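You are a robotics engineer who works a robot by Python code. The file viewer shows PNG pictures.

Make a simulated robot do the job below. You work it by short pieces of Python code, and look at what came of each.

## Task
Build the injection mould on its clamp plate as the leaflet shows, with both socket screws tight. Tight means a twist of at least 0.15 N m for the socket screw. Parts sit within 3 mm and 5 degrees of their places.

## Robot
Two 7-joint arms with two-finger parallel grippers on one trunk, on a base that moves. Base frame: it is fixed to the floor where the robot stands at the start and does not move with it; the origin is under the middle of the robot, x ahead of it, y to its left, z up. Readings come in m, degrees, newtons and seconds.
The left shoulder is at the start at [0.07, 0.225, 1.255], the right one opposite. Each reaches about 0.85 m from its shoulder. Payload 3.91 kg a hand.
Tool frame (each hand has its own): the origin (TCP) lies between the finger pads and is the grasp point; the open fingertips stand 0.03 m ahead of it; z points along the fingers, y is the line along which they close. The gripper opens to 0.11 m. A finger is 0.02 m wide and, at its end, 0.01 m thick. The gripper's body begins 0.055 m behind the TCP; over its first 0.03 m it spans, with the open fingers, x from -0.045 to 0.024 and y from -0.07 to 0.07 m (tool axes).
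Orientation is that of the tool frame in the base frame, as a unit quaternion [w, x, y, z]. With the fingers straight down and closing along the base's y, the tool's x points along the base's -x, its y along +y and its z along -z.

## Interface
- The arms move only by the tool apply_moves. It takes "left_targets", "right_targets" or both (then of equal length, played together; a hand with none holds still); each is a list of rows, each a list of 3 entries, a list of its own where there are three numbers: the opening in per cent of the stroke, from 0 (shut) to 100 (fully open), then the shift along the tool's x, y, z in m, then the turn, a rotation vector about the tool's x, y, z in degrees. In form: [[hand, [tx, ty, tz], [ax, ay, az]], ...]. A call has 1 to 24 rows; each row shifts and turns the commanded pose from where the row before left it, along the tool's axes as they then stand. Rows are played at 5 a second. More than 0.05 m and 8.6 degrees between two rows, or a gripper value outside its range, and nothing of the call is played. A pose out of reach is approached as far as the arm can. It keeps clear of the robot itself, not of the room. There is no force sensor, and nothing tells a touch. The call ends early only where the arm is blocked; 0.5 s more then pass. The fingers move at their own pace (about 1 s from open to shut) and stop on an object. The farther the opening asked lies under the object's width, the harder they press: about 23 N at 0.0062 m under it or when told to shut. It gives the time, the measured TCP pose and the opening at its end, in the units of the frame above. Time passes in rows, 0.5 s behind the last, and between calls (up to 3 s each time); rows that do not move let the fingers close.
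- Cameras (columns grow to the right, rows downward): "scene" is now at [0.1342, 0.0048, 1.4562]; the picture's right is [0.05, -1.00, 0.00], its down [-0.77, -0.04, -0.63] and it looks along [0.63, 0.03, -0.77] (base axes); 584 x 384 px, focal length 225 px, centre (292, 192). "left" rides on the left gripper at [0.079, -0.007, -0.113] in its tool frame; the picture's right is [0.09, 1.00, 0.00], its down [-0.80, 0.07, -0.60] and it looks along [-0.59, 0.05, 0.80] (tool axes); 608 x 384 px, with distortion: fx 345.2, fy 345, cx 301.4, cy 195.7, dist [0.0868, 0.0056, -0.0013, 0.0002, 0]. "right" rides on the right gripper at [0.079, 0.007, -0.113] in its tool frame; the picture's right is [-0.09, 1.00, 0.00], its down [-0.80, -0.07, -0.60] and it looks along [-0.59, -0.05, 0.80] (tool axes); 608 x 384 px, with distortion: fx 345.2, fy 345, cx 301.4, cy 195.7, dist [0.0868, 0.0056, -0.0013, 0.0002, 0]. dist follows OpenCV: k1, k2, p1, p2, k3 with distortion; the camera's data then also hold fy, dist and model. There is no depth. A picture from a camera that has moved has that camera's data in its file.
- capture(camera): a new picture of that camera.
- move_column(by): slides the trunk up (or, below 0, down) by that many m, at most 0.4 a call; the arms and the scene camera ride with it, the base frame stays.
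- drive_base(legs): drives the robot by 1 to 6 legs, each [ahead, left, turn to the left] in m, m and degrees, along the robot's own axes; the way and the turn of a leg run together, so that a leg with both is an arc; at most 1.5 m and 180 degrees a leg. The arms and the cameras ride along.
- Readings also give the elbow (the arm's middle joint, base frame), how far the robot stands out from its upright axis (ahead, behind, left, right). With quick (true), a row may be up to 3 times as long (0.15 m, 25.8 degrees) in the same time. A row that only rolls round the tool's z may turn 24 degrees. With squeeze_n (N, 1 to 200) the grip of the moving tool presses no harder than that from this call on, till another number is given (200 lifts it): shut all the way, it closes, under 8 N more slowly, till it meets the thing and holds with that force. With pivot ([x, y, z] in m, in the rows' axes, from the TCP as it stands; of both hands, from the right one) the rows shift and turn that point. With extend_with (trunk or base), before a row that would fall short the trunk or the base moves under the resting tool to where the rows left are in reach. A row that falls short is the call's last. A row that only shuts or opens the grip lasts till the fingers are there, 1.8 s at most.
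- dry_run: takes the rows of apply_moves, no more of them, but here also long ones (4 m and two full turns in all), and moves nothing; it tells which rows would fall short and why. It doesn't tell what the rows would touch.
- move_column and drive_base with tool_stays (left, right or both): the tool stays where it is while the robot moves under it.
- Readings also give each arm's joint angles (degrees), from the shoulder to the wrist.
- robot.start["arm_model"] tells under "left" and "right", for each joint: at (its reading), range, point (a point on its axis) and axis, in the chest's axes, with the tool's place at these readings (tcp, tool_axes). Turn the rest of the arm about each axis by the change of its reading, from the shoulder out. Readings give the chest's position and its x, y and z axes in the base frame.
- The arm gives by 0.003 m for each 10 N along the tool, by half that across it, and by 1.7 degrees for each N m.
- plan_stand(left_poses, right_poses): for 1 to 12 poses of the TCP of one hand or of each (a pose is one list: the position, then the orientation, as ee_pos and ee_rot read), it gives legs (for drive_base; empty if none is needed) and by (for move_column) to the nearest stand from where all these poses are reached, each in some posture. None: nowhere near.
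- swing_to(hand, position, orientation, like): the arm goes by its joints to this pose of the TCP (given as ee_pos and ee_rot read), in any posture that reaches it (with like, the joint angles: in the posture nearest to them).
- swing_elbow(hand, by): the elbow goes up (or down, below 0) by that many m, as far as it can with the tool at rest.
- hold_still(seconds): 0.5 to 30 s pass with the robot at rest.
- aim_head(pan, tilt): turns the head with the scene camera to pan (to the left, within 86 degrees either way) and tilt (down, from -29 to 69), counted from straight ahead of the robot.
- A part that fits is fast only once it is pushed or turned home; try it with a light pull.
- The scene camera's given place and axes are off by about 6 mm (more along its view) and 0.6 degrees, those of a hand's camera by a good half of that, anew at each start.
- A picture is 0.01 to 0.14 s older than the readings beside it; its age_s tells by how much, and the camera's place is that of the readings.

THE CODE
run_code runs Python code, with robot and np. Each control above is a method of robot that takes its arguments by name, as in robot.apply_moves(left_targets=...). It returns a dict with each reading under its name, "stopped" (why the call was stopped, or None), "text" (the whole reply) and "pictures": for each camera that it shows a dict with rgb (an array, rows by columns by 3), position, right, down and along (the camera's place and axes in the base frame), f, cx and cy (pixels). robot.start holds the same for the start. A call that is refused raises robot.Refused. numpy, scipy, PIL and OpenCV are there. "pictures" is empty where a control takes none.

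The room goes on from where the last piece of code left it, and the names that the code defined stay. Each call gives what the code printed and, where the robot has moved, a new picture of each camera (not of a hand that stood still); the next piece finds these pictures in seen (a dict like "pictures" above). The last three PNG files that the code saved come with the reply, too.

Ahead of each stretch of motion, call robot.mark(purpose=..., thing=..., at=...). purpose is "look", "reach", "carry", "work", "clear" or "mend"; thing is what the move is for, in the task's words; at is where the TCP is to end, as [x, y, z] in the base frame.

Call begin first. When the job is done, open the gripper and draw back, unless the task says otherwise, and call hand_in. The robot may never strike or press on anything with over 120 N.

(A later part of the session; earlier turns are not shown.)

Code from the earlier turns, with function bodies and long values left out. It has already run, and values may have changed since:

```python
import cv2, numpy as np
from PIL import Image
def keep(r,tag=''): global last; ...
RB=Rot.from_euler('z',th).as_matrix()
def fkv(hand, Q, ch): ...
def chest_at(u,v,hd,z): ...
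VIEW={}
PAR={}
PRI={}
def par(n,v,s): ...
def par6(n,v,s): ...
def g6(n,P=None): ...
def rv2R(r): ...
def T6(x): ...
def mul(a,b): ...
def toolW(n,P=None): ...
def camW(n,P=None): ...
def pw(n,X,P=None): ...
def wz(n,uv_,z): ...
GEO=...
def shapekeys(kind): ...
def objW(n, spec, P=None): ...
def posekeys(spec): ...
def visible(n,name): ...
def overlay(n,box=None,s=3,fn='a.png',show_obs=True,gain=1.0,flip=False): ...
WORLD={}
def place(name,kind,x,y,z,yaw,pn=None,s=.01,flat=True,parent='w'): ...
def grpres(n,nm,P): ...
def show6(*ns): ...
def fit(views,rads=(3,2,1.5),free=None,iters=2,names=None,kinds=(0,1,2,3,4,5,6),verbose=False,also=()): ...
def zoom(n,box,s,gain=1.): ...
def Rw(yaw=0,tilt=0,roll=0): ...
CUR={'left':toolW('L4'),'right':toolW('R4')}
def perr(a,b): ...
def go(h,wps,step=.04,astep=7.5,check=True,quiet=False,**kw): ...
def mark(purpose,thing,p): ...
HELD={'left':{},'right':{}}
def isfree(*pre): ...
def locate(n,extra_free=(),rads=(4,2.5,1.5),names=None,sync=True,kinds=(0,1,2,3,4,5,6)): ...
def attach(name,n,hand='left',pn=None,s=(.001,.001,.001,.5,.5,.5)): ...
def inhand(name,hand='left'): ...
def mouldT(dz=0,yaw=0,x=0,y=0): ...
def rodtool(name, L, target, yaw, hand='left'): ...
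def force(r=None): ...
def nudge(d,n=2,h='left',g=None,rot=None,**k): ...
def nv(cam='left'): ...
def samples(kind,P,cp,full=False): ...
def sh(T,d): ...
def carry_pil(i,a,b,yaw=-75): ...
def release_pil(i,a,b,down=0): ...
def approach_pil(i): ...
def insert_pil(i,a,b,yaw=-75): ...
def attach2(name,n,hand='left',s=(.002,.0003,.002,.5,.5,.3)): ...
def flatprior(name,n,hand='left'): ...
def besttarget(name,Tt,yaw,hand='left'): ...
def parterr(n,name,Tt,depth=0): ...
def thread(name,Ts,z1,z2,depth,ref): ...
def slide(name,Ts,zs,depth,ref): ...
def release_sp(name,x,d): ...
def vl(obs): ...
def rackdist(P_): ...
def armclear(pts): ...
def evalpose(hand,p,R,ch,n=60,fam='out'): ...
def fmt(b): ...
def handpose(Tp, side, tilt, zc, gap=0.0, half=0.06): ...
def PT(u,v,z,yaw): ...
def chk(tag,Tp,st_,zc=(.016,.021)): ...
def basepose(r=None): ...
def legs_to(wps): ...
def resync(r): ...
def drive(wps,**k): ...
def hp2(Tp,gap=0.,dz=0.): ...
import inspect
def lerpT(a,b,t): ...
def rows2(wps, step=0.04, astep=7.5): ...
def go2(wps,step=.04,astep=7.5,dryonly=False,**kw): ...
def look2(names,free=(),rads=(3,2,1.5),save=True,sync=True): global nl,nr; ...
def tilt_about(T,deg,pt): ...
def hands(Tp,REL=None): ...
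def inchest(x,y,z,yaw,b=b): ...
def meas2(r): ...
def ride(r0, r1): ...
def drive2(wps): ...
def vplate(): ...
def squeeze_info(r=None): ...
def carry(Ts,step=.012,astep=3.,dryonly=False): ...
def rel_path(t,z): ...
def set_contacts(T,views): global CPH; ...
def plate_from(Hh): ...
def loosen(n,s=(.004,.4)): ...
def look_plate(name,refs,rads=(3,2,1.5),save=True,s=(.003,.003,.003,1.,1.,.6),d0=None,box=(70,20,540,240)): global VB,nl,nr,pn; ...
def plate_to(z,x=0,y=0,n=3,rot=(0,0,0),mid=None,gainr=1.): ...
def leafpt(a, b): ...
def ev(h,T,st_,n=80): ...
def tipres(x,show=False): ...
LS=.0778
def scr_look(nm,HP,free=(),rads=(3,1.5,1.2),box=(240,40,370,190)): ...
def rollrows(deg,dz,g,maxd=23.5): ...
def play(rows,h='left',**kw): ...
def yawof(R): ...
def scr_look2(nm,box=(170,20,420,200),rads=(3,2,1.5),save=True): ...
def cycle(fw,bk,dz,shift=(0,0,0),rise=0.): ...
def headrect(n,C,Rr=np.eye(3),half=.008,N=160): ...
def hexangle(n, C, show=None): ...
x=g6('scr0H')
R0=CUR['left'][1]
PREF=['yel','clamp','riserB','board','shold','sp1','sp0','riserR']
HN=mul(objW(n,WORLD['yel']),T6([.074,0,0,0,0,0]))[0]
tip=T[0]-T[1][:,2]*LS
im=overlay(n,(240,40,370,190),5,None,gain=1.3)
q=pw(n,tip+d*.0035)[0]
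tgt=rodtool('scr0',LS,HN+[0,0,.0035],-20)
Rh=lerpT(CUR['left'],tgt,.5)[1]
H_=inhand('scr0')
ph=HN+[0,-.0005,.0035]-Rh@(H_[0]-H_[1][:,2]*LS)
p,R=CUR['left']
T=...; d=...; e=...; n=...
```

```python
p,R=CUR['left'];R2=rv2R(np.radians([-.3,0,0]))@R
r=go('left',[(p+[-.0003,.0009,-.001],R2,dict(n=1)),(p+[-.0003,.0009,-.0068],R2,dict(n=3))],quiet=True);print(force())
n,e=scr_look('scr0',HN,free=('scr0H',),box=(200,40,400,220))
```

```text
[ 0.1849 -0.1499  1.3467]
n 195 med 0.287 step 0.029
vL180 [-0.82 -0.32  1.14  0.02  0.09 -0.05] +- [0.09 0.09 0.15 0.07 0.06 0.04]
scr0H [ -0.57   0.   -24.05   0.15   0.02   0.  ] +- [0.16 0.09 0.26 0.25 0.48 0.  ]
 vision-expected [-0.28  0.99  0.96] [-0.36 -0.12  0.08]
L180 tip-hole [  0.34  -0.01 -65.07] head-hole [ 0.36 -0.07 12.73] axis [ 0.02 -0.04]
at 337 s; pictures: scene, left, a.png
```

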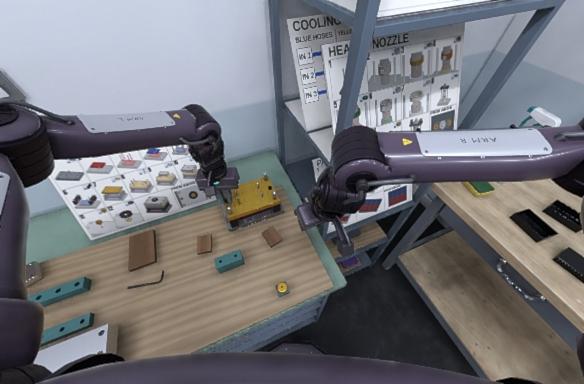

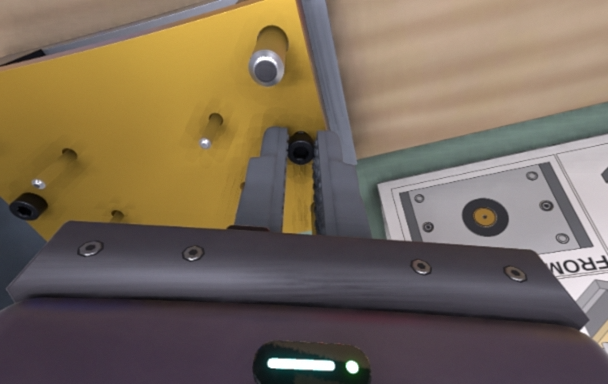

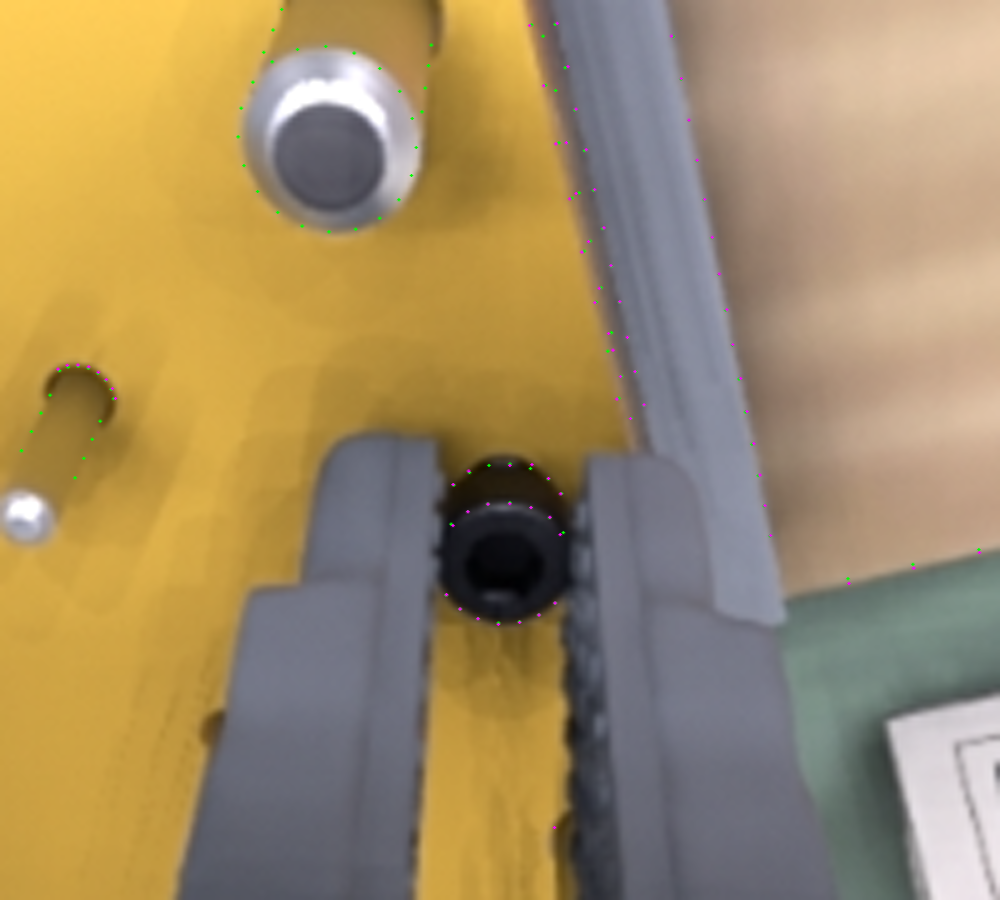

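```python
mark('work','socket screw',HN+[0,0,.033])
HELD['left'].pop('scr0');par6('scr0M',[.074,0,.0613+.012,0,0,0],[.0007,.0007,.002,.3,.3,0]);WORLD['scr0']=('screw','scr0M',WORLD['clamp'])
Z=[0,0,0]
r=play(rollrows(290,.0006,0)+[[18,Z,Z]]);r=play(rollrows(-298,0,18))
n=scr_look2('scr0')
r=play([[0,Z,Z]]+rollrows(298,.001,0)+[[18,Z,Z]]);r=play(rollrows(-298,0,18))
n=scr_look2('scr0')
```

```text
t 340.4 stopped None
 left [ 0.788  -0.1768  0.9893] grip 0.0201 q [100, 33, -127, 78, -60, 15, -147] elb [0.64 0.04 1.38] read-exp [-0.87 -0.43 -0.77] [0.05 0.05 0.15] chest [ 0.185 -0.152  1.35 ]
t 343.5 stopped None
 left [ 0.7883 -0.1763  0.9896] grip 0.0201 q [90, 37, -108, 75, -72, 4, 143] elb [0.64 0.06 1.34] read-exp [-0.53  0.11 -0.47] [ 0.1  -0.05  0.27] chest [ 0.186 -0.152  1.349]
n 112 med 0.353 step 0.177
n 179 med 0.209 step 0.004
vL181 [-1.09 -0.56  0.74  0.1   0.12  0.03] +- [0.27 0.18 0.27 0.09 0.12 0.07]
yelM [-0.09  1.07 61.27  0.    0.   -0.3 ] +- [0.16 0.21 0.19 0.05 0.05 0.08]
scr0M [73.97  0.19 73.4  -0.    0.01  0.  ] +- [0.16 0.15 0.52 0.1  0.1  0.  ]
L181 head top over yellow 12.14 screw in tool [ 0.16  0.78 24.79] TCP in mould [73.18  0.13 98.19] yaw -12.08
t 347.5 stopped None
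 left [ 0.7891 -0.1753  0.9887] grip 0.0200 q [100, 33, -127, 78, -60, 14, -148] elb [0.64 0.04 1.39] read-exp [ 1.07  1.8  -1.13] [-0.22  0.01 -0.23] chest [ 0.186 -0.152  1.35 ]
t 350.6 stopped None
 left [ 0.7878 -0.1773  0.9889] grip 0.0200 q [88, 37, -106, 75, -73, 3, 142] elb [0.64 0.06 1.34] read-exp [-0.23 -0.14 -0.93] [-0.01 -0.14  0.03] chest [ 0.185 -0.151  1.35 ]
n 112 med 0.296 step 0.028
n 173 med 0.223 step 0.012
vL182 [-0.03 -0.72  1.59  0.06  0.14  0.  ] +- [0.28 0.18 0.27 0.09 0.12 0.07]
yelM [-0.03  0.96 61.26 -0.   -0.   -0.29] +- [0.16 0.22 0.2  0.05 0.05 0.08]
scr0M [74.05  0.2  72.55 -0.    0.    0.  ] +- [0.16 0.15 0.53 0.1  0.1  0.  ]
L182 head top over yellow 11.28 screw in tool [ 1.03  1.11 25.68] TCP in mould [72.74 -0.62 98.23] yaw -12.09
at 351 s; pictures: scene, left, a.png
```

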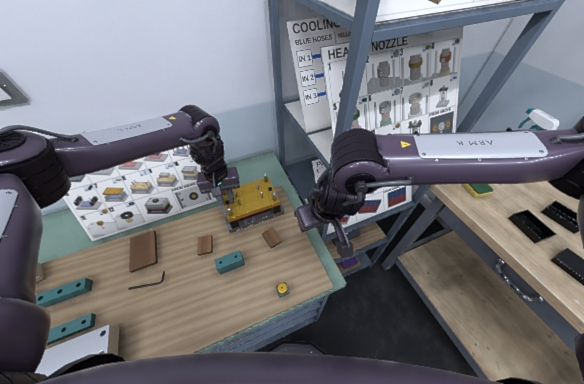

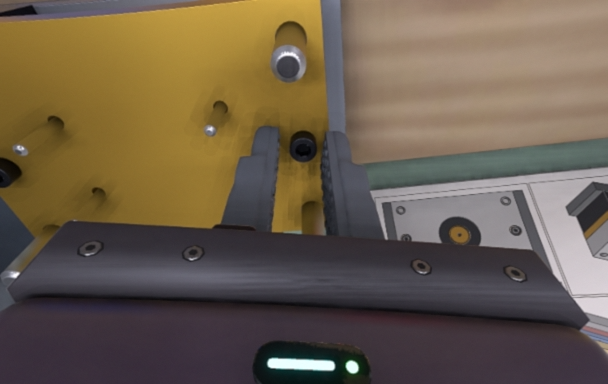

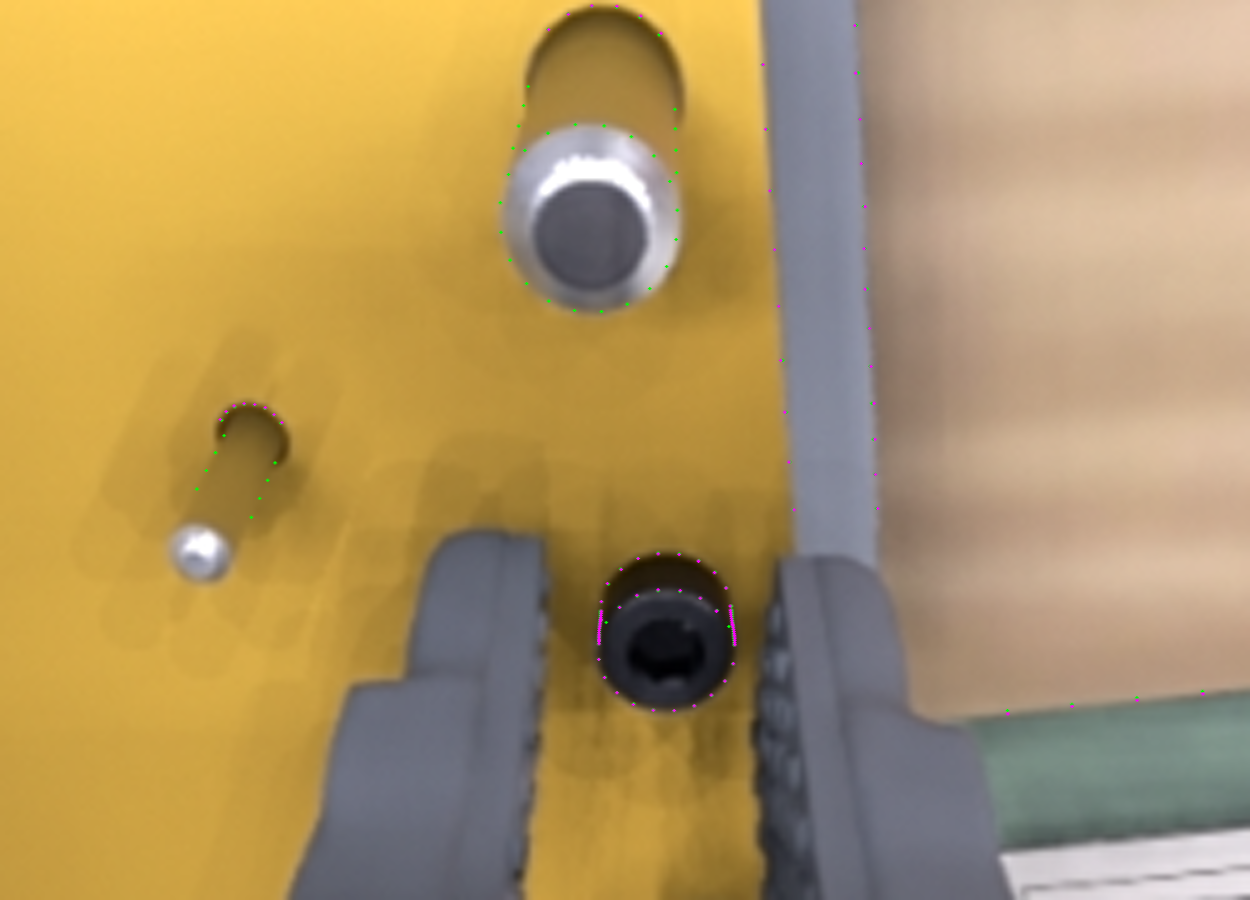

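```python
d=(CUR['left'][1].T@np.array([-.0003,.0006,-.0013])).tolist()
r=play([[18,d,Z],[0,Z,Z]]+rollrows(298,.0009,0)+[[18,Z,Z]]);r=play(rollrows(-298,0,18))
n=scr_look2('scr0')
r=play([[0,Z,Z]]+rollrows(298,.0008,0)+[[18,Z,Z]]);r=play(rollrows(-298,0,18))
n=scr_look2('scr0')
```

```text
t 354.7 stopped None
 left [ 0.7874 -0.1761  0.9864] grip 0.0200 q [100, 33, -127, 78, -60, 14, -148] elb [0.64 0.04 1.38] read-exp [-1.1   0.86 -2.26] [-0.03  0.2  -0.07] chest [ 0.185 -0.151  1.35 ]
t 357.8 stopped None
 left [ 0.7892 -0.1749  0.986 ] grip 0.0200 q [89, 37, -107, 75, -72, 4, 143] elb [0.64 0.06 1.34] read-exp [ 0.69  2.05 -2.66] [-0.14  0.07 -0.2 ] chest [ 0.185 -0.15   1.347]
n 121 med 0.338 step 0.153
n 182 med 0.212 step 0.02
vL183 [-0.81 -0.79  1.12  0.11  0.07  0.03] +- [0.26 0.18 0.27 0.09 0.12 0.07]
yelM [-0.09  0.99 61.28  0.    0.   -0.33] +- [0.16 0.21 0.19 0.05 0.05 0.08]
scr0M [74.01  0.19 71.52 -0.   -0.    0.  ] +- [0.16 0.14 0.51 0.1  0.1  0.  ]
L183 head top over yellow 10.24 screw in tool [-0.13 -0.4  23.14] TCP in mould [74.44  0.16 94.66] yaw -12.25
t 361.7 stopped None
 left [ 0.791  -0.1758  0.986 ] grip 0.0198 q [100, 33, -127, 78, -60, 15, -148] elb [0.64 0.04 1.38] read-exp [ 2.96  0.02 -0.5 ] [ 0.09 -0.   -0.17] chest [ 0.185 -0.151  1.348]
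t 364.8 stopped None
 left [ 0.7888 -0.1744  0.9852] grip 0.0199 q [86, 38, -103, 74, -74, 1, 141] elb [0.64 0.07 1.33] read-exp [ 0.8   1.41 -1.3 ] [-0.29 -0.03  0.43] chest [ 0.186 -0.151  1.35 ]
n 112 med 0.301 step 0.089
n 171 med 0.203 step 0.005
vL184 [-0.68 -0.15  0.89  0.17  0.12 -0.06] +- [0.26 0.18 0.27 0.1  0.12 0.07]
yelM [-0.08  0.91 61.28  0.    0.   -0.32] +- [0.16 0.21 0.19 0.05 0.05 0.08]
scr0M [74.05  0.2  70.66 -0.   -0.    0.  ] +- [0.16 0.14 0.51 0.1  0.1  0.  ]
L184 head top over yellow 9.39 screw in tool [ 0.58 -1.14 22.5 ] TCP in mould [75.12 -0.7  93.15] yaw -11.89
at 365 s; pictures: scene, left, a.png
```

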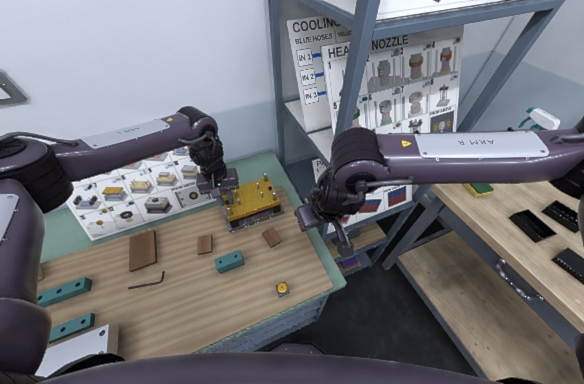

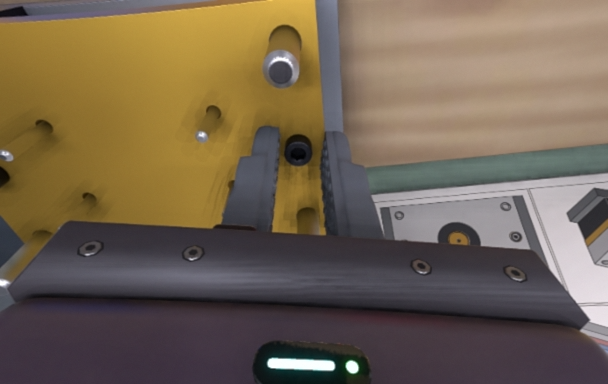

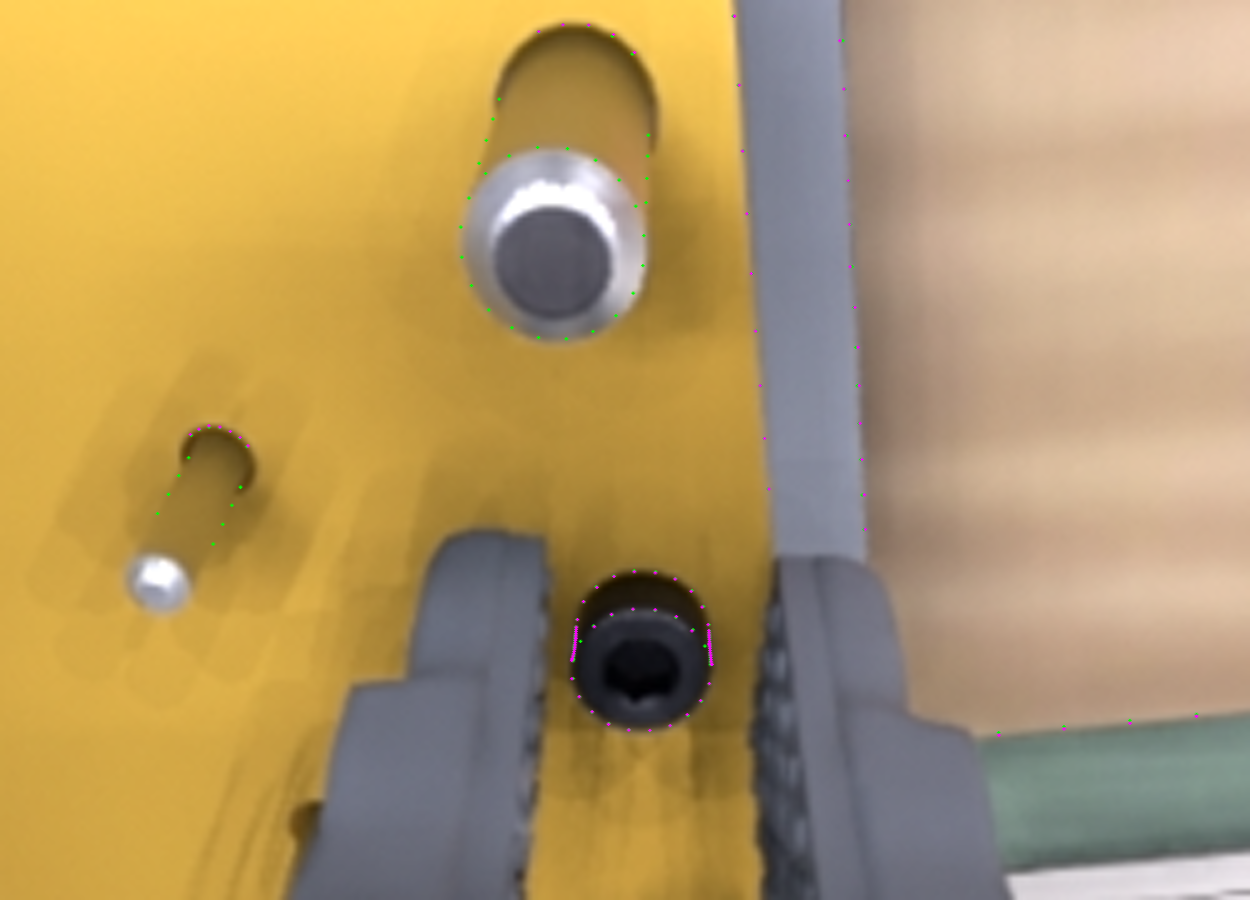

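```python
d=(CUR['left'][1].T@np.array([-.0004,-.0007,.0016])).tolist()
r=play([[18,d,Z],[0,Z,Z]]+rollrows(305,.0003,0))
nb=nv();loosen(nb,(.002,.2));fit([nb],(8,6,4,2.5,1.5),isfree('v'+nb),names=['yel','clamp','board']);print(perr(toolW(nb),CUR['left']))
VIEW[nb]['objs']['scr0']=WORLD['scr0'];par6('scr0M',[.074,.0002,.0696,0,0,0],[.0002,.0002,.002,.1,.1,0]);fit([nb],(3,2,1.5),isfree('scr0M'),names=['scr0']);show6('scr0M')
ims=[]
for k,z in(('L181',73.4),('L182',72.55),('L183',71.52),('L184',70.66),(nb,g6('scr0M')[2]*1e3)):
    Ck=mouldT(z/1e3,0,.074,.0002)[0];i=headrect(k,Ck);ims.append(np.clip(i/np.median(i[20:30,70:90])*120,0,255))
Image.fromarray(cv2.resize(np.hstack(ims).astype(np.uint8),None,fx=2,fy=2)).save('a.png')
```

```text
t 369.0 stopped None
 left [ 0.7879 -0.1767  0.9856] grip 0.0122 q [102, 32, -130, 79, -58, 16, -153] elb [0.64 0.04 1.39] read-exp [-0.53 -0.87 -1.48] [ 0.07 -0.04 -0.74] chest [ 0.186 -0.151  1.346]
n 53 med 0.17 step 0.0
(array([-0.66, -0.86, -0.73]), array([ 0.06,  0.16, -0.52]))
n 72 med 0.172 step 0.002
scr0M [73.98  0.15 69.22 -0.    0.    0.  ] +- [0.17 0.16 0.4  0.1  0.1  0.  ]
at 369 s; pictures: scene, left, a.png
```

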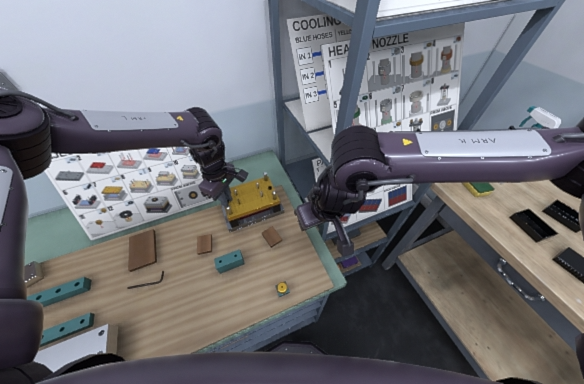

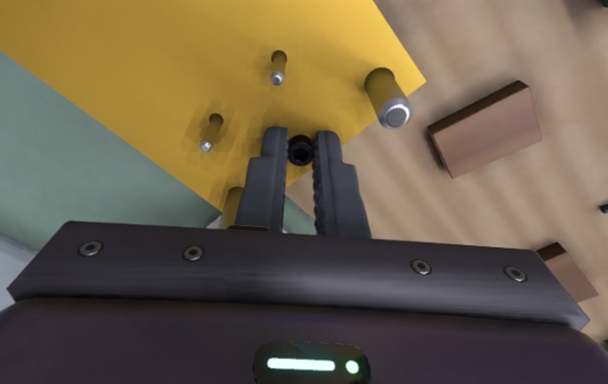

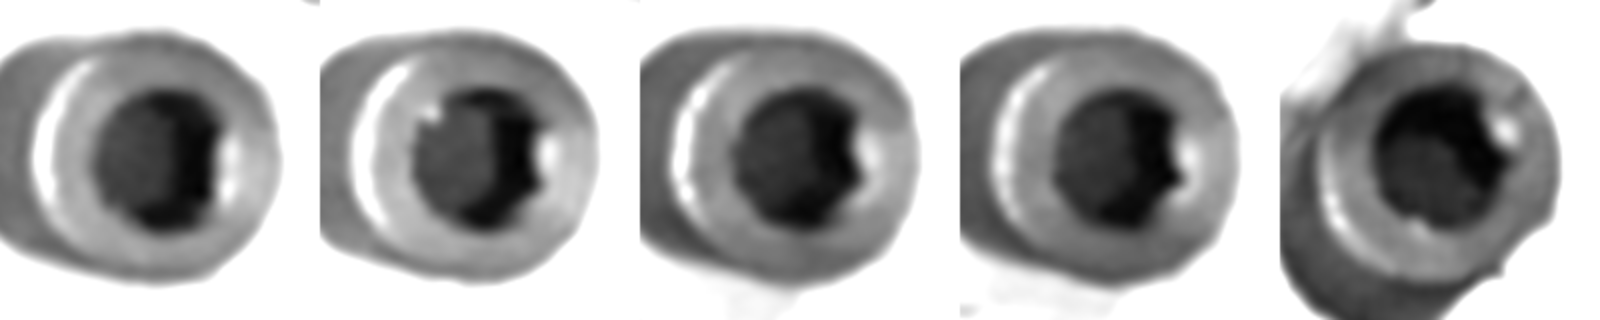

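```python
Image.fromarray(np.vstack([np.hstack([zoom('R118',(440,90,560,220),5,1.6),zoom('R120',(480,120,600,250),5,1.6)]),np.hstack([zoom('R116',(290,50,410,170),5,1.6),zoom('L119',(50,150,150,250),6,1.6)])])).save('a.png')
```

```text
at 369 s; pictures: a.png
```

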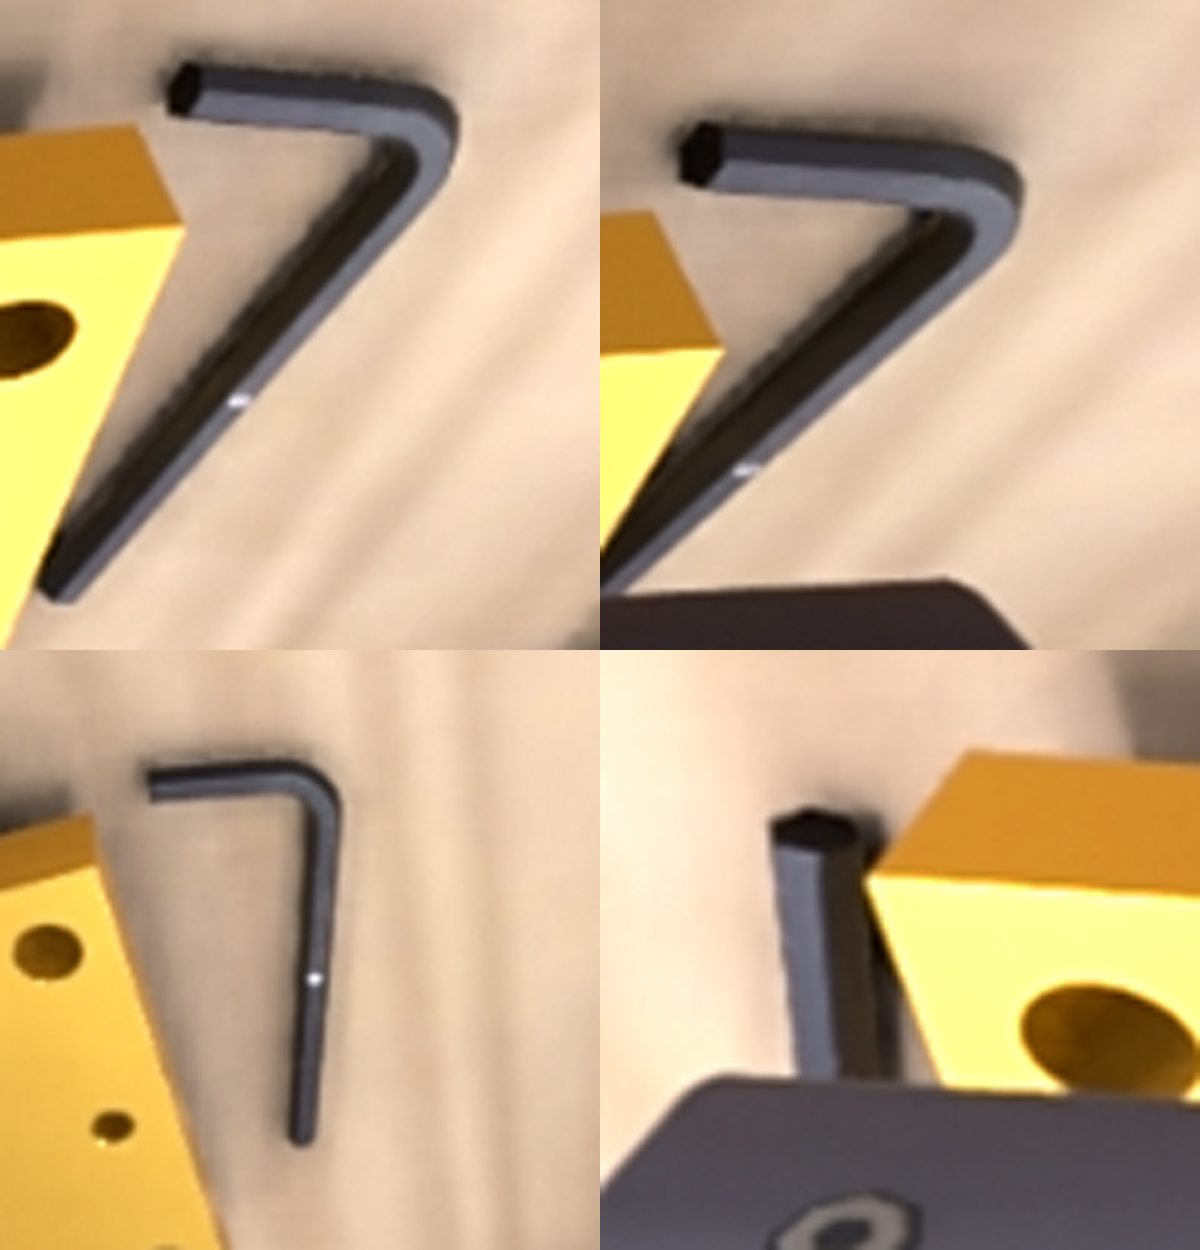

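```python
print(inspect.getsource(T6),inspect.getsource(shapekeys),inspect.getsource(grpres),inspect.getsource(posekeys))
par('jL',.09,.005);par('jS',.031,.004);par('jA',.006,.0003)
# key frame: origin where the arms' axes meet, x along the long arm, short arm along -y, z normal to the bend plane
GEO['key']=lambda P:[('hex',(.011,0,0),(P['jL'],0,0),(0,1,0),P['jA'],26),('hex',(0,-.011,0),(0,-P['jS'],0),(1,0,0),P['jA'],10)]
if '_samples1' not in globals(): _samples1=samples
def samples(kind,P,cp,full=False):
    G=GEO[kind](P)
    if G[0][0]!='hex': return _samples1(kind,P,cp,full)
    X=[];T=[];K=[];I=[]
    for j,(_,a,b,e1,af,ns) in enumerate(G):
        a,b,e1=map(lambda q:np.array(q,float),(a,b,e1));ax=(b-a)/np.linalg.norm(b-a);e2=np.cross(ax,e1);k=np.arange(6)*np.pi/3
        C=(np.cos(k)[:,None]*e1+np.sin(k)[:,None]*e2)*af/3**.5;Nn=np.cos(k+np.pi/6)[:,None]*e1+np.sin(k+np.pi/6)[:,None]*e2
        vis=((cp-a)@Nn.T-af/2)>0;t=np.linspace(0,.97,ns)[:,None];endvis=(cp-b)@ax>0
        for i in range(6):
            sil=vis[i]!=vis[i-1];X.append(a+(b-a)*t+C[i]);T.append(np.tile(ax,(ns,1)));K.append(np.full(ns,1 if sil else 7));I.append(np.full(ns,j))
            d=C[(i+1)%6]-C[i];X.append(b+C[i]+d*np.array([[.35],[.65]]));T.append(np.tile(d/np.linalg.norm(d),(2,1)));K.append(np.full(2,1 if vis[i]!=endvis else 7));I.append(np.full(2,j))
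    return (np.vstack(X),np.vstack(T),np.concatenate(K),np.concatenate(I)) if full else np.vstack(X)
if '_visible1' not in globals(): _visible1=visible
def visible(n,name):
    u,nn,K,I,ok=_visible1(n,name);return u,nn,K,I,ok&(K!=7)
zk=PAR['zt']+.003
print(wz('R116',(290+301/5,50+(1140-650)/5),zk),wz('R116',(290+150/5,50+(785-650)/5),zk),wz('R116',(290+325/5,50+(776-650)/5),zk))
```

```text
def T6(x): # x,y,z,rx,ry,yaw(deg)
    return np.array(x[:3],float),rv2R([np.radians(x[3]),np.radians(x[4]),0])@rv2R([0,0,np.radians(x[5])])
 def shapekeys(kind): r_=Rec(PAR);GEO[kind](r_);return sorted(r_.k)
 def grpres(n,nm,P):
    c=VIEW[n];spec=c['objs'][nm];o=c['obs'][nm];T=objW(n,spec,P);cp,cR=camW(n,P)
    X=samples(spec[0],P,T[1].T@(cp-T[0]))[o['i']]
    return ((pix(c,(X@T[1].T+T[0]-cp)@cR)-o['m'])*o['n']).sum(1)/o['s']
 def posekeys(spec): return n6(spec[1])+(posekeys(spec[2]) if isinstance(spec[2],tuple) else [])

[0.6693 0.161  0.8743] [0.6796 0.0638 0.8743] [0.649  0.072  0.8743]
at 369 s; pictures: none, as the robot has not moved
```

```python
place('key','key',.649,.0712,zk,77.2,s=.003);PRI['key0.2']=(zk,.0002);PAR['jL']=.092;PAR['jS']=.0315
vs=['R116','R118','R120','L117','L119']
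for n in vs: VIEW[n]['objs']['key']=WORLD['key']
fit(vs,(4,2.5,1.5,1.2),isfree('key0','jL','jS','jA'),names=['key']);show6('key0');print({k:round(PAR[k]*1e3,2) for k in('jL','jS','jA')})
Image.fromarray(np.vstack([np.hstack([overlay('R118',(440,90,560,220),5,None,gain=1.6),overlay('R120',(480,120,600,250),5,None,gain=1.6)]),np.hstack([overlay('R116',(290,50,410,170),5,None,gain=1.6),overlay('L117',(70,135,170,235),6,None,gain=1.6)])])).save('a.png')
```

```text
n 1269 med 0.195 step 0.0
key0 [648.71  70.87 873.96  -0.01   0.    76.85] +- [0.11 0.13 0.1  0.03 0.03 0.1 ]
{'jL': np.float64(91.34), 'jS': np.float64(32.34), 'jA': np.float64(5.83)}
at 369 s; pictures: a.png
```

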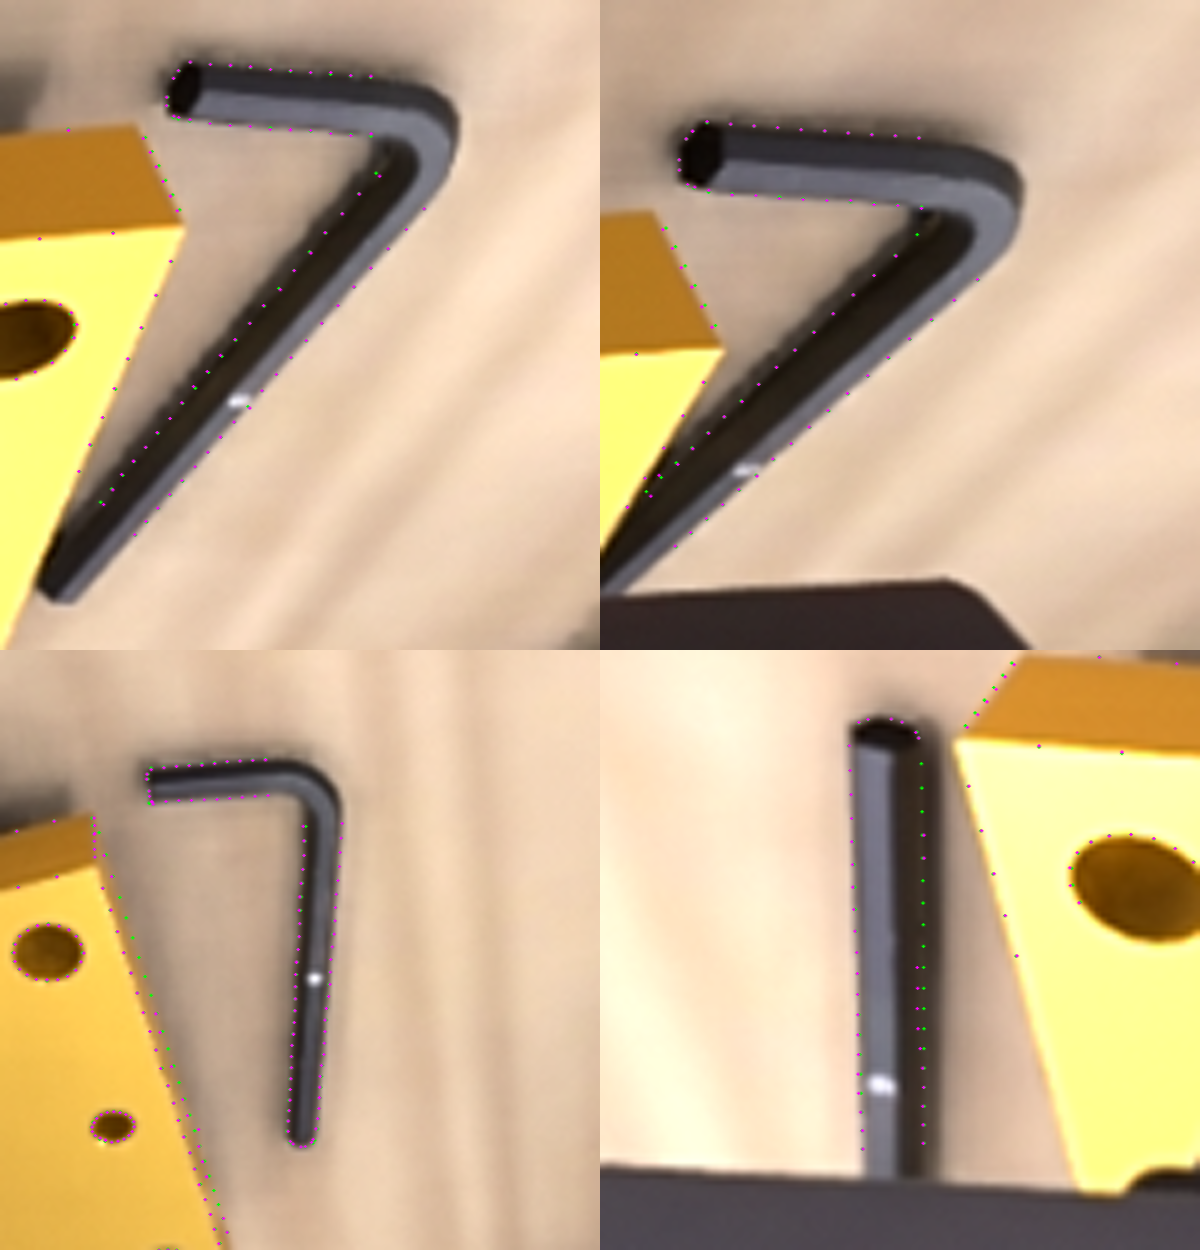

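```python
KEY0=T6(g6('key0'));KG=.058
def keypick(T=KEY0,h=.0316-.0027): return (T[0]+T[1][:,0]*KG+[0,0,h],Rw(np.degrees(np.arctan2(T[1][1,0],T[1][0,0]))))
PKR=keypick();print(PKR[0])
def ho_poses(P,psi):
    # P: key origin (bend), key upright; right gripper level, pointing along psi; left above
    RR=Rw(psi,90);pr=np.array(P)-[0,0,KG]-RR[:,2]*.0289
    RL=Rw(psi+90);pl=np.array(P)+[0,0,.008]-RL[:,0]*.005
    return (pr,RR),(pl,RL)
for st_ in[(.177,-.15,15,1.35),(.177,-.11,8,1.35),(.177,-.07,3,1.35)]:
    print(st_,'pick',ev('right',PKR,st_),'| above',ev('right',sh(PKR,[0,0,.08]),st_))
    for P,psi in(((.62,.03,1.06),90),((.62,.03,1.06),60),((.62,.03,1.06),40),((.66,.03,1.06),60),((.66,.03,1.12),60)):
        a,b_=ho_poses(P,psi);print('   ',P,psi,'R',ev('right',a,st_),'| L',ev('left',b_,st_))
```

```text
[0.6619 0.1274 0.9029]
(0.177, -0.15, 15, 1.35) pick none | above none
    (0.62, 0.03, 1.06) 90 R m55 c0.10 q[25, 37, -61, 89, -14, 31, 34] elb[ 0.46 -0.48  1.13] | L m22 c0.46 q[113, 16, -124, 98, -60, 19, -25] elb[0.43 0.22 1.46]
    (0.62, 0.03, 1.06) 60 R m44 c0.13 q[29, 37, -89, 100, 37, 1, 39] elb[ 0.46 -0.48  1.13] | L m19 c0.46 q[110, 18, -120, 97, -64, 16, -57] elb[0.43 0.23 1.44]
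    (0.62, 0.03, 1.06) 40 R m42 c0.26 q[0, 20, -63, 100, 38, 1, 12] elb[ 0.33 -0.43  1.06] | L m22 c0.46 q[112, 16, -123, 97, -61, 18, -76] elb[0.43 0.22 1.45]
    (0.66, 0.03, 1.06) 60 R m48 c0.12 q[30, 37, -84, 95, 32, 3, 43] elb[ 0.47 -0.47  1.13] | L m18 c0.46 q[114, 10, -129, 88, -56, 25, -58] elb[0.44 0.19 1.46]
    (0.66, 0.03, 1.12) 60 R m39 c0.08 q[49, 41, -102, 105, 40, -8, 51] elb[ 0.52 -0.48  1.19] | L m19 c0.45 q[121, 10, -127, 89, -59, 31, -58] elb[0.42 0.19 1.5 ]
(0.177, -0.11, 8, 1.35) pick none | above none
    (0.62, 0.03, 1.06) 90 R m57 c0.12 q[29, 35, -63, 86, -20, 34, 32] elb[ 0.43 -0.46  1.13] | L m22 c0.46 q[113, 20, -123, 103, -61, 16, -18] elb[0.46 0.24 1.46]
    (0.62, 0.03, 1.06) 60 R m44 c0.16 q[30, 38, -89, 100, 31, 5, 40] elb[ 0.42 -0.47  1.13] | L m22 c0.47 q[114, 20, -124, 103, -60, 17, -47] elb[0.46 0.24 1.46]
    (0.62, 0.03, 1.06) 40 R m21 c0.16 q[34, 26, -105, 97, 62, -15, 34] elb[ 0.44 -0.42  1.12] | L m21 c0.47 q[113, 21, -122, 102, -63, 16, -69] elb[0.46 0.25 1.45]
    (0.66, 0.03, 1.06) 60 R m49 c0.15 q[30, 36, -83, 95, 25, 8, 43] elb[ 0.43 -0.47  1.13] | L m20 c0.46 q[113, 16, -126, 93, -59, 21, -52] elb[0.47 0.22 1.46]
    (0.66, 0.03, 1.12) 60 R m39 c0.10 q[53, 40, -105, 104, 37, -4, 54] elb[ 0.49 -0.47  1.2 ] | L m19 c0.46 q[123, 15, -127, 95, -60, 29, -51] elb[0.45 0.22 1.5 ]
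(0.177, -0.07, 3, 1.35) pick none | above none
    (0.62, 0.03, 1.06) 90 R m58 c0.13 q[40, 37, -79, 85, -9, 40, 41] elb[ 0.43 -0.45  1.16] | L m23 c0.47 q[115, 20, -124, 105, -60, 16, -10] elb[0.49 0.26 1.46]
    (0.62, 0.03, 1.06) 60 R m44 c0.17 q[41, 39, -101, 99, 35, 7, 47] elb[ 0.42 -0.46  1.16] | L m20 c0.47 q[112, 22, -121, 105, -63, 14, -42] elb[0.49 0.27 1.45]
    (0.62, 0.03, 1.06) 40 R m40 c0.30 q[0, 26, -62, 103, 27, 3, 16] elb[ 0.27 -0.41  1.07] | L m22 c0.47 q[113, 21, -123, 105, -62, 15, -62] elb[0.49 0.26 1.46]
    (0.66, 0.03, 1.06) 60 R m49 c0.16 q[38, 38, -92, 94, 28, 10, 48] elb[ 0.42 -0.45  1.15] | L m21 c0.47 q[112, 18, -123, 95, -63, 18, -47] elb[0.5  0.25 1.45]
    (0.66, 0.03, 1.12) 60 R m39 c0.13 q[55, 41, -107, 104, 35, 1, 56] elb[ 0.46 -0.46  1.21] | L m20 c0.46 q[123, 17, -127, 98, -60, 28, -44] elb[0.48 0.24 1.5 ]
at 369 s; pictures: none, as the robot has not moved
```

```python
for st_ in[(.177,-.15,25,1.35),(.177,-.15,35,1.35),(.177,-.08,15,1.35),(.177,-.08,25,1.35),(.177,0,5,1.35),(.177,0,15,1.35),(.177,.07,0,1.35),(.177,.07,10,1.35),(.177,.07,0,1.29),(.177,0,10,1.29)]:
    print(st_,'pick',ev('right',PKR,st_),'| above',ev('right',sh(PKR,[0,0,.08]),st_),'| core',ev('left',(np.array([.8143,.4466,.91]),Rw(-161.5)),st_))
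```

```text
(0.177, -0.15, 25, 1.35) pick m3 c0.27 q[66, -19, -63, 9, -69, -36, 54] elb[ 0.52 -0.11  1.25] | above m10 c0.26 q[86, -12, -113, 41, -72, 14, 94] elb[ 0.56 -0.13  1.32] | core none
(0.177, -0.15, 35, 1.35) pick m23 c0.25 q[82, 2, -121, 52, -60, 12, 104] elb[ 0.6  -0.12  1.3 ] | above m20 c0.25 q[94, 5, -122, 64, -63, 17, 110] elb[ 0.61 -0.13  1.36] | core none
(0.177, -0.08, 15, 1.35) pick m7 c0.30 q[63, -16, -69, 25, -75, -36, 59] elb[ 0.52 -0.12  1.23] | above m11 c0.29 q[87, -12, -111, 49, -72, 11, 91] elb[ 0.56 -0.13  1.33] | core none
(0.177, -0.08, 25, 1.35) pick m23 c0.29 q[83, 0, -121, 58, -60, 10, 101] elb[ 0.59 -0.12  1.3 ] | above m22 c0.28 q[96, 3, -122, 70, -62, 16, 108] elb[ 0.6  -0.13  1.37] | core none
(0.177, 0, 5, 1.35) pick m9 c0.33 q[70, -13, -96, 40, -74, -11, 71] elb[ 0.52 -0.11  1.25] | above m11 c0.32 q[87, -10, -109, 57, -73, 8, 87] elb[ 0.55 -0.12  1.33] | core none
(0.177, 0, 15, 1.35) pick m20 c0.32 q[87, -1, -126, 66, -55, 11, 99] elb[ 0.58 -0.1   1.32] | above m20 c0.31 q[100, 1, -126, 77, -56, 17, 106] elb[ 0.58 -0.11  1.39] | core none
(0.177, 0.07, 0, 1.35) pick m15 c0.35 q[78, -7, -113, 56, -66, 2, 79] elb[ 0.53 -0.1   1.28] | above m16 c0.34 q[94, -6, -119, 69, -64, 14, 91] elb[ 0.54 -0.11  1.36] | core none
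(0.177, 0.07, 10, 1.35) pick m20 c0.34 q[88, 4, -127, 74, -54, 8, 96] elb[ 0.58 -0.09  1.33] | above m22 c0.33 q[100, 7, -125, 83, -57, 13, 100] elb[ 0.58 -0.11  1.39] | core none
(0.177, 0.07, 0, 1.29) pick m14 c0.35 q[96, -9, -127, 69, -56, 18, 95] elb[ 0.54 -0.09  1.31] | above m17 c0.33 q[102, -4, -117, 75, -66, 19, 93] elb[ 0.54 -0.11  1.35] | core m12 c0.79 q[81, 15, -135, 14, -65, 42, -59] elb[0.53 0.36 1.23]
(0.177, 0, 10, 1.29) pick m16 c0.32 q[94, -6, -125, 67, -58, 17, 101] elb[ 0.56 -0.11  1.3 ] | above m19 c0.31 q[105, -4, -122, 75, -62, 23, 103] elb[ 0.56 -0.12  1.36] | core none
at 369 s; pictures: none, as the robot has not moved
```

```python
resync(last);p,R=CUR['left'];KEYSTAND=(.172,0.,12.)
mark('reach','hex key',PKR[0])
w=[dict(left=(p,R),g={'left':18,'right':45}),dict(left=(p+[0,0,.02],R)),dict(left=(p+[0,0,.055],Rw(-305)),n=2,g={'left':24,'right':24}),
   dict(left=(np.array([.70,-.16,1.13]),Rw(-222)),right=(np.array([.61,-.335,1.06]),Rw(25,4)))]
go2(w,astep=8.3,dryonly=True)
r=go2(w,astep=8.3)
# elbow and hands along the drive
b=basepose();via=[(.158,-.075,-7.),KEYSTAND]
Q=np.array([last['right_joint angles']]);QL=np.array([last['left_joint angles']])
for t in np.linspace(0,1,7):
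    s=np.array(b)+(np.array(KEYSTAND)-b)*t;T,A,pts,ax=fkv('right',Q,chest_at(s[0],s[1],s[2],1.35));TL_=fkv('left',QL,chest_at(s[0],s[1],s[2],1.35))[0]
    print(s.round(3),'elb',(pts[0,3]@RB).round(2),'clear',armclear(pts).round(2),'R',(T[0]@RB).round(2),'L',(TL_[0]@RB).round(2))
```

```text
14 every row is in reach
t 373.7 stopped None
 left [ 0.6991 -0.1614  1.1305] grip 0.0263 q [120, 45, -120, 107, -76, 18, -46] elb [0.61 0.11 1.45] read-exp [-0.91 -1.39  0.5 ] [-0.14 -0.07  0.36]
 right [ 0.6075 -0.3315  1.0594] grip 0.0262 q [102, 9, -108, 92, -69, 8, 122] elb [ 0.4  -0.54  1.4 ] read-exp [-2.51  3.49 -0.6 ] [-0.05 -0.2   0.25] chest [ 0.186 -0.152  1.347]
[  0.177  -0.15  -26.2  ] elb [ 0.39 -0.54  1.41] clear [0.09] R [ 0.6  -0.33  1.07] L [ 0.69 -0.16  1.14]
[  0.176  -0.125 -19.833] elb [ 0.43 -0.49  1.41] clear [0.11] R [ 0.61 -0.26  1.07] L [ 0.69 -0.08  1.14]
[  0.175  -0.1   -13.467] elb [ 0.47 -0.43  1.41] clear [0.12] R [ 0.63 -0.18  1.07] L [0.68 0.   1.14]
[ 0.174 -0.075 -7.1  ] elb [ 0.5  -0.37  1.41] clear [0.12] R [ 0.63 -0.11  1.07] L [0.66 0.08 1.14]
[ 0.174 -0.05  -0.733] elb [ 0.53 -0.31  1.41] clear [0.14] R [ 0.63 -0.03  1.07] L [0.64 0.16 1.14]
[ 0.173 -0.025  5.633] elb [ 0.56 -0.24  1.41] clear [0.2] R [0.63 0.04 1.07] L [0.61 0.24 1.14]
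[ 0.172  0.    12.   ] elb [ 0.58 -0.18  1.41] clear [0.26] R [0.61 0.12 1.07] L [0.58 0.31 1.14]
at 374 s; pictures: scene, right, left
```

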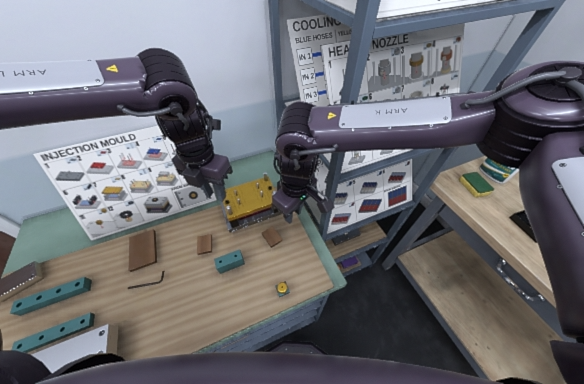

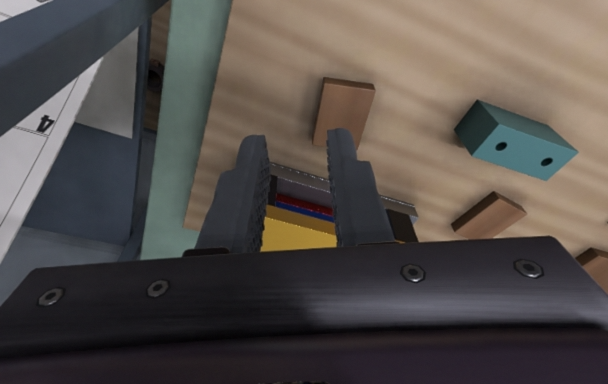

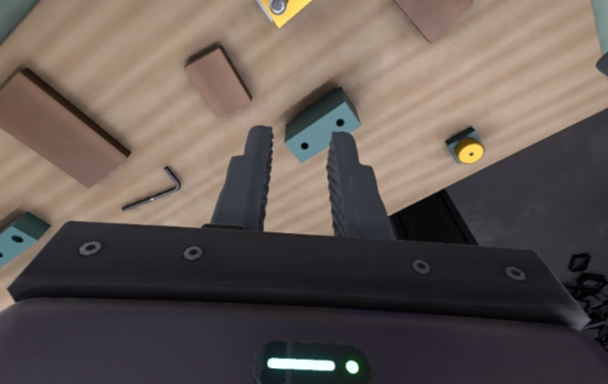

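```python
r=drive([(.166,-.075,-7.),KEYSTAND])
r=go('right',[(PKR[0]+[-.003,0,.06],PKR[1],{}),(PKR[0]+[0,0,.028],PKR[1],dict(n=2))],step=.03)
resync(r)
place('riserY','riser',.777,.117,.8847,90,s=.003) if False else None
KREF=['key','board','hold','Hold','cav','shold','riserR']
n=nv('right');loosen(n,(.003,.2));fit([n],(10,7,4),isfree('v'+n),names=KREF,verbose=False);locate(n,names=KREF,rads=(3,2,1.5));overlay(n,(0,0,608,260),2,gain=1.4);print(perr(CUR['right'],PKR))
```

```text
t 376.6 stopped None
 left [0.5907 0.3125 1.1296] grip 0.0263 q [120, 45, -120, 107, -76, 18, -46] elb [0.35 0.47 1.45] read-exp [0. 0. 0.] [0. 0. 0.]
 right [0.6236 0.1211 1.0591] grip 0.0262 q [102, 9, -108, 92, -70, 8, 122] elb [ 0.58 -0.18  1.4 ] read-exp [0. 0. 0.] [0. 0. 0.] chest [0.18  0.004 1.347]
base [ 0.1776 -0.0008 11.7   ]
t 378.4 stopped None
 right [0.6627 0.1261 0.9329] grip 0.0262 q [89, -2, -122, 68, -60, 11, 98] elb [ 0.58 -0.12  1.33] read-exp [ 0.84 -1.26  2.04] [ 0.1   0.24 -0.33] chest [0.181 0.003 1.348]
n 110 med 0.276 step 0.002
n 110 med 0.276 step 0.0
vR186 [ 1.06  0.42 -0.67  0.03 -0.06 -0.06] +- [0.08 0.14 0.14 0.16 0.06 0.04]
 vision-expected [ 1.   -0.52 -1.02] [ 0.01 -0.08 -0.08]
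(array([ 1.84, -1.78, 29.02]), array([ 0.11,  0.16, -0.41]))
at 378 s; pictures: scene, right, left, a.png
```

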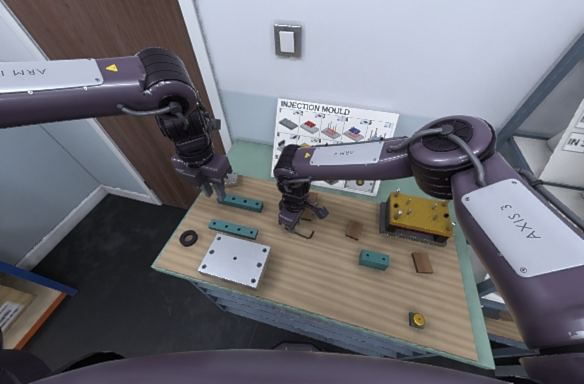

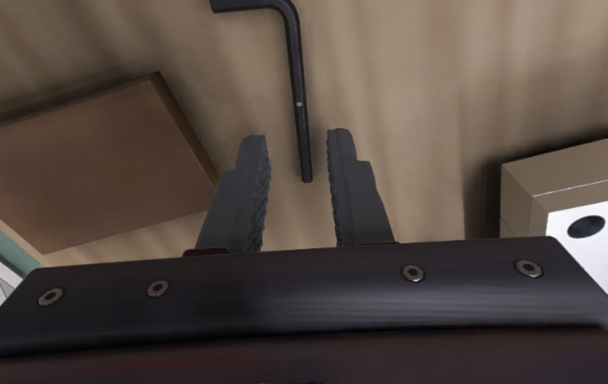

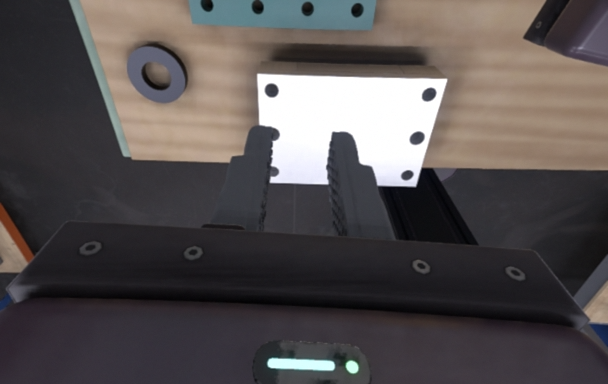

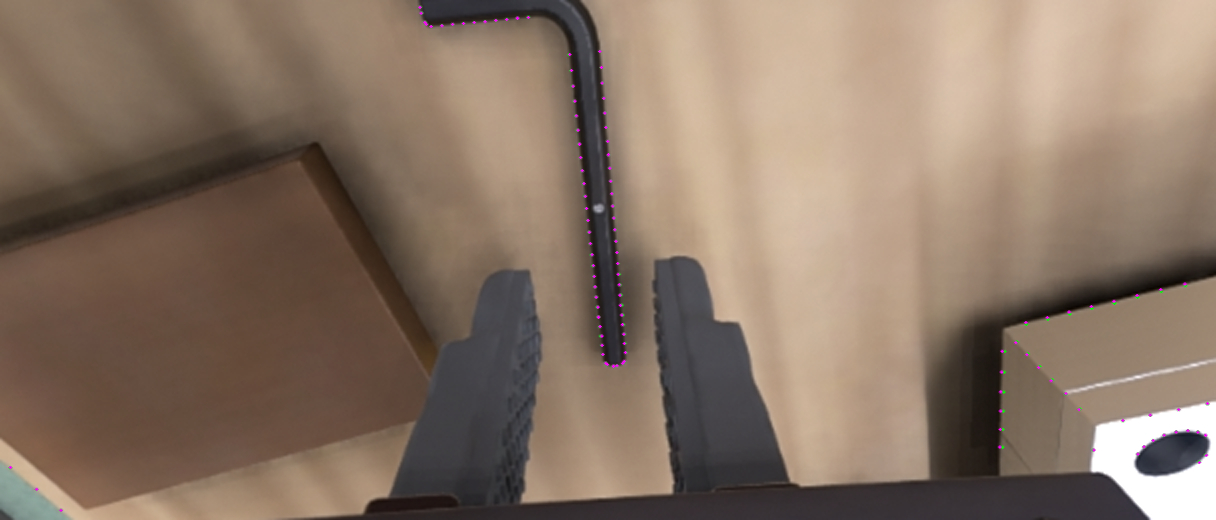

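```python
e=CUR['right'][0]-PKR[0]
r=go('right',[(PKR[0]+[e[0]*.35,e[1]*.35,.002],PKR[1],dict(n=3,g=18))])
n=nv('right');loosen(n,(.003,.2));fit([n],(7,4),isfree('v'+n),names=KREF,verbose=False);locate(n,names=KREF,rads=(3,2,1.5));overlay(n,(100,0,608,260),2.4,gain=1.4);print(perr(CUR['right'],PKR))
```

```text
t 379.6 stopped None
 right [0.6624 0.1276 0.9056] grip 0.0203 q [86, -4, -123, 64, -58, 10, 97] elb [ 0.57 -0.11  1.32] read-exp [-0.15  0.83  0.74] [ 0.15 -0.17  0.09] chest [0.181 0.003 1.348]
n 84 med 0.263 step 0.004
n 84 med 0.257 step 0.0
vR187 [ 0.97  0.04 -0.    0.07  0.15 -0.05] +- [0.11 0.1  0.27 0.17 0.15 0.07]
 vision-expected [0.37 0.15 0.62] [0.15 0.01 0.13]
(array([ 1.01, -0.47,  2.62]), array([0.15, 0.01, 0.13]))
at 380 s; pictures: scene, right, a.png
```

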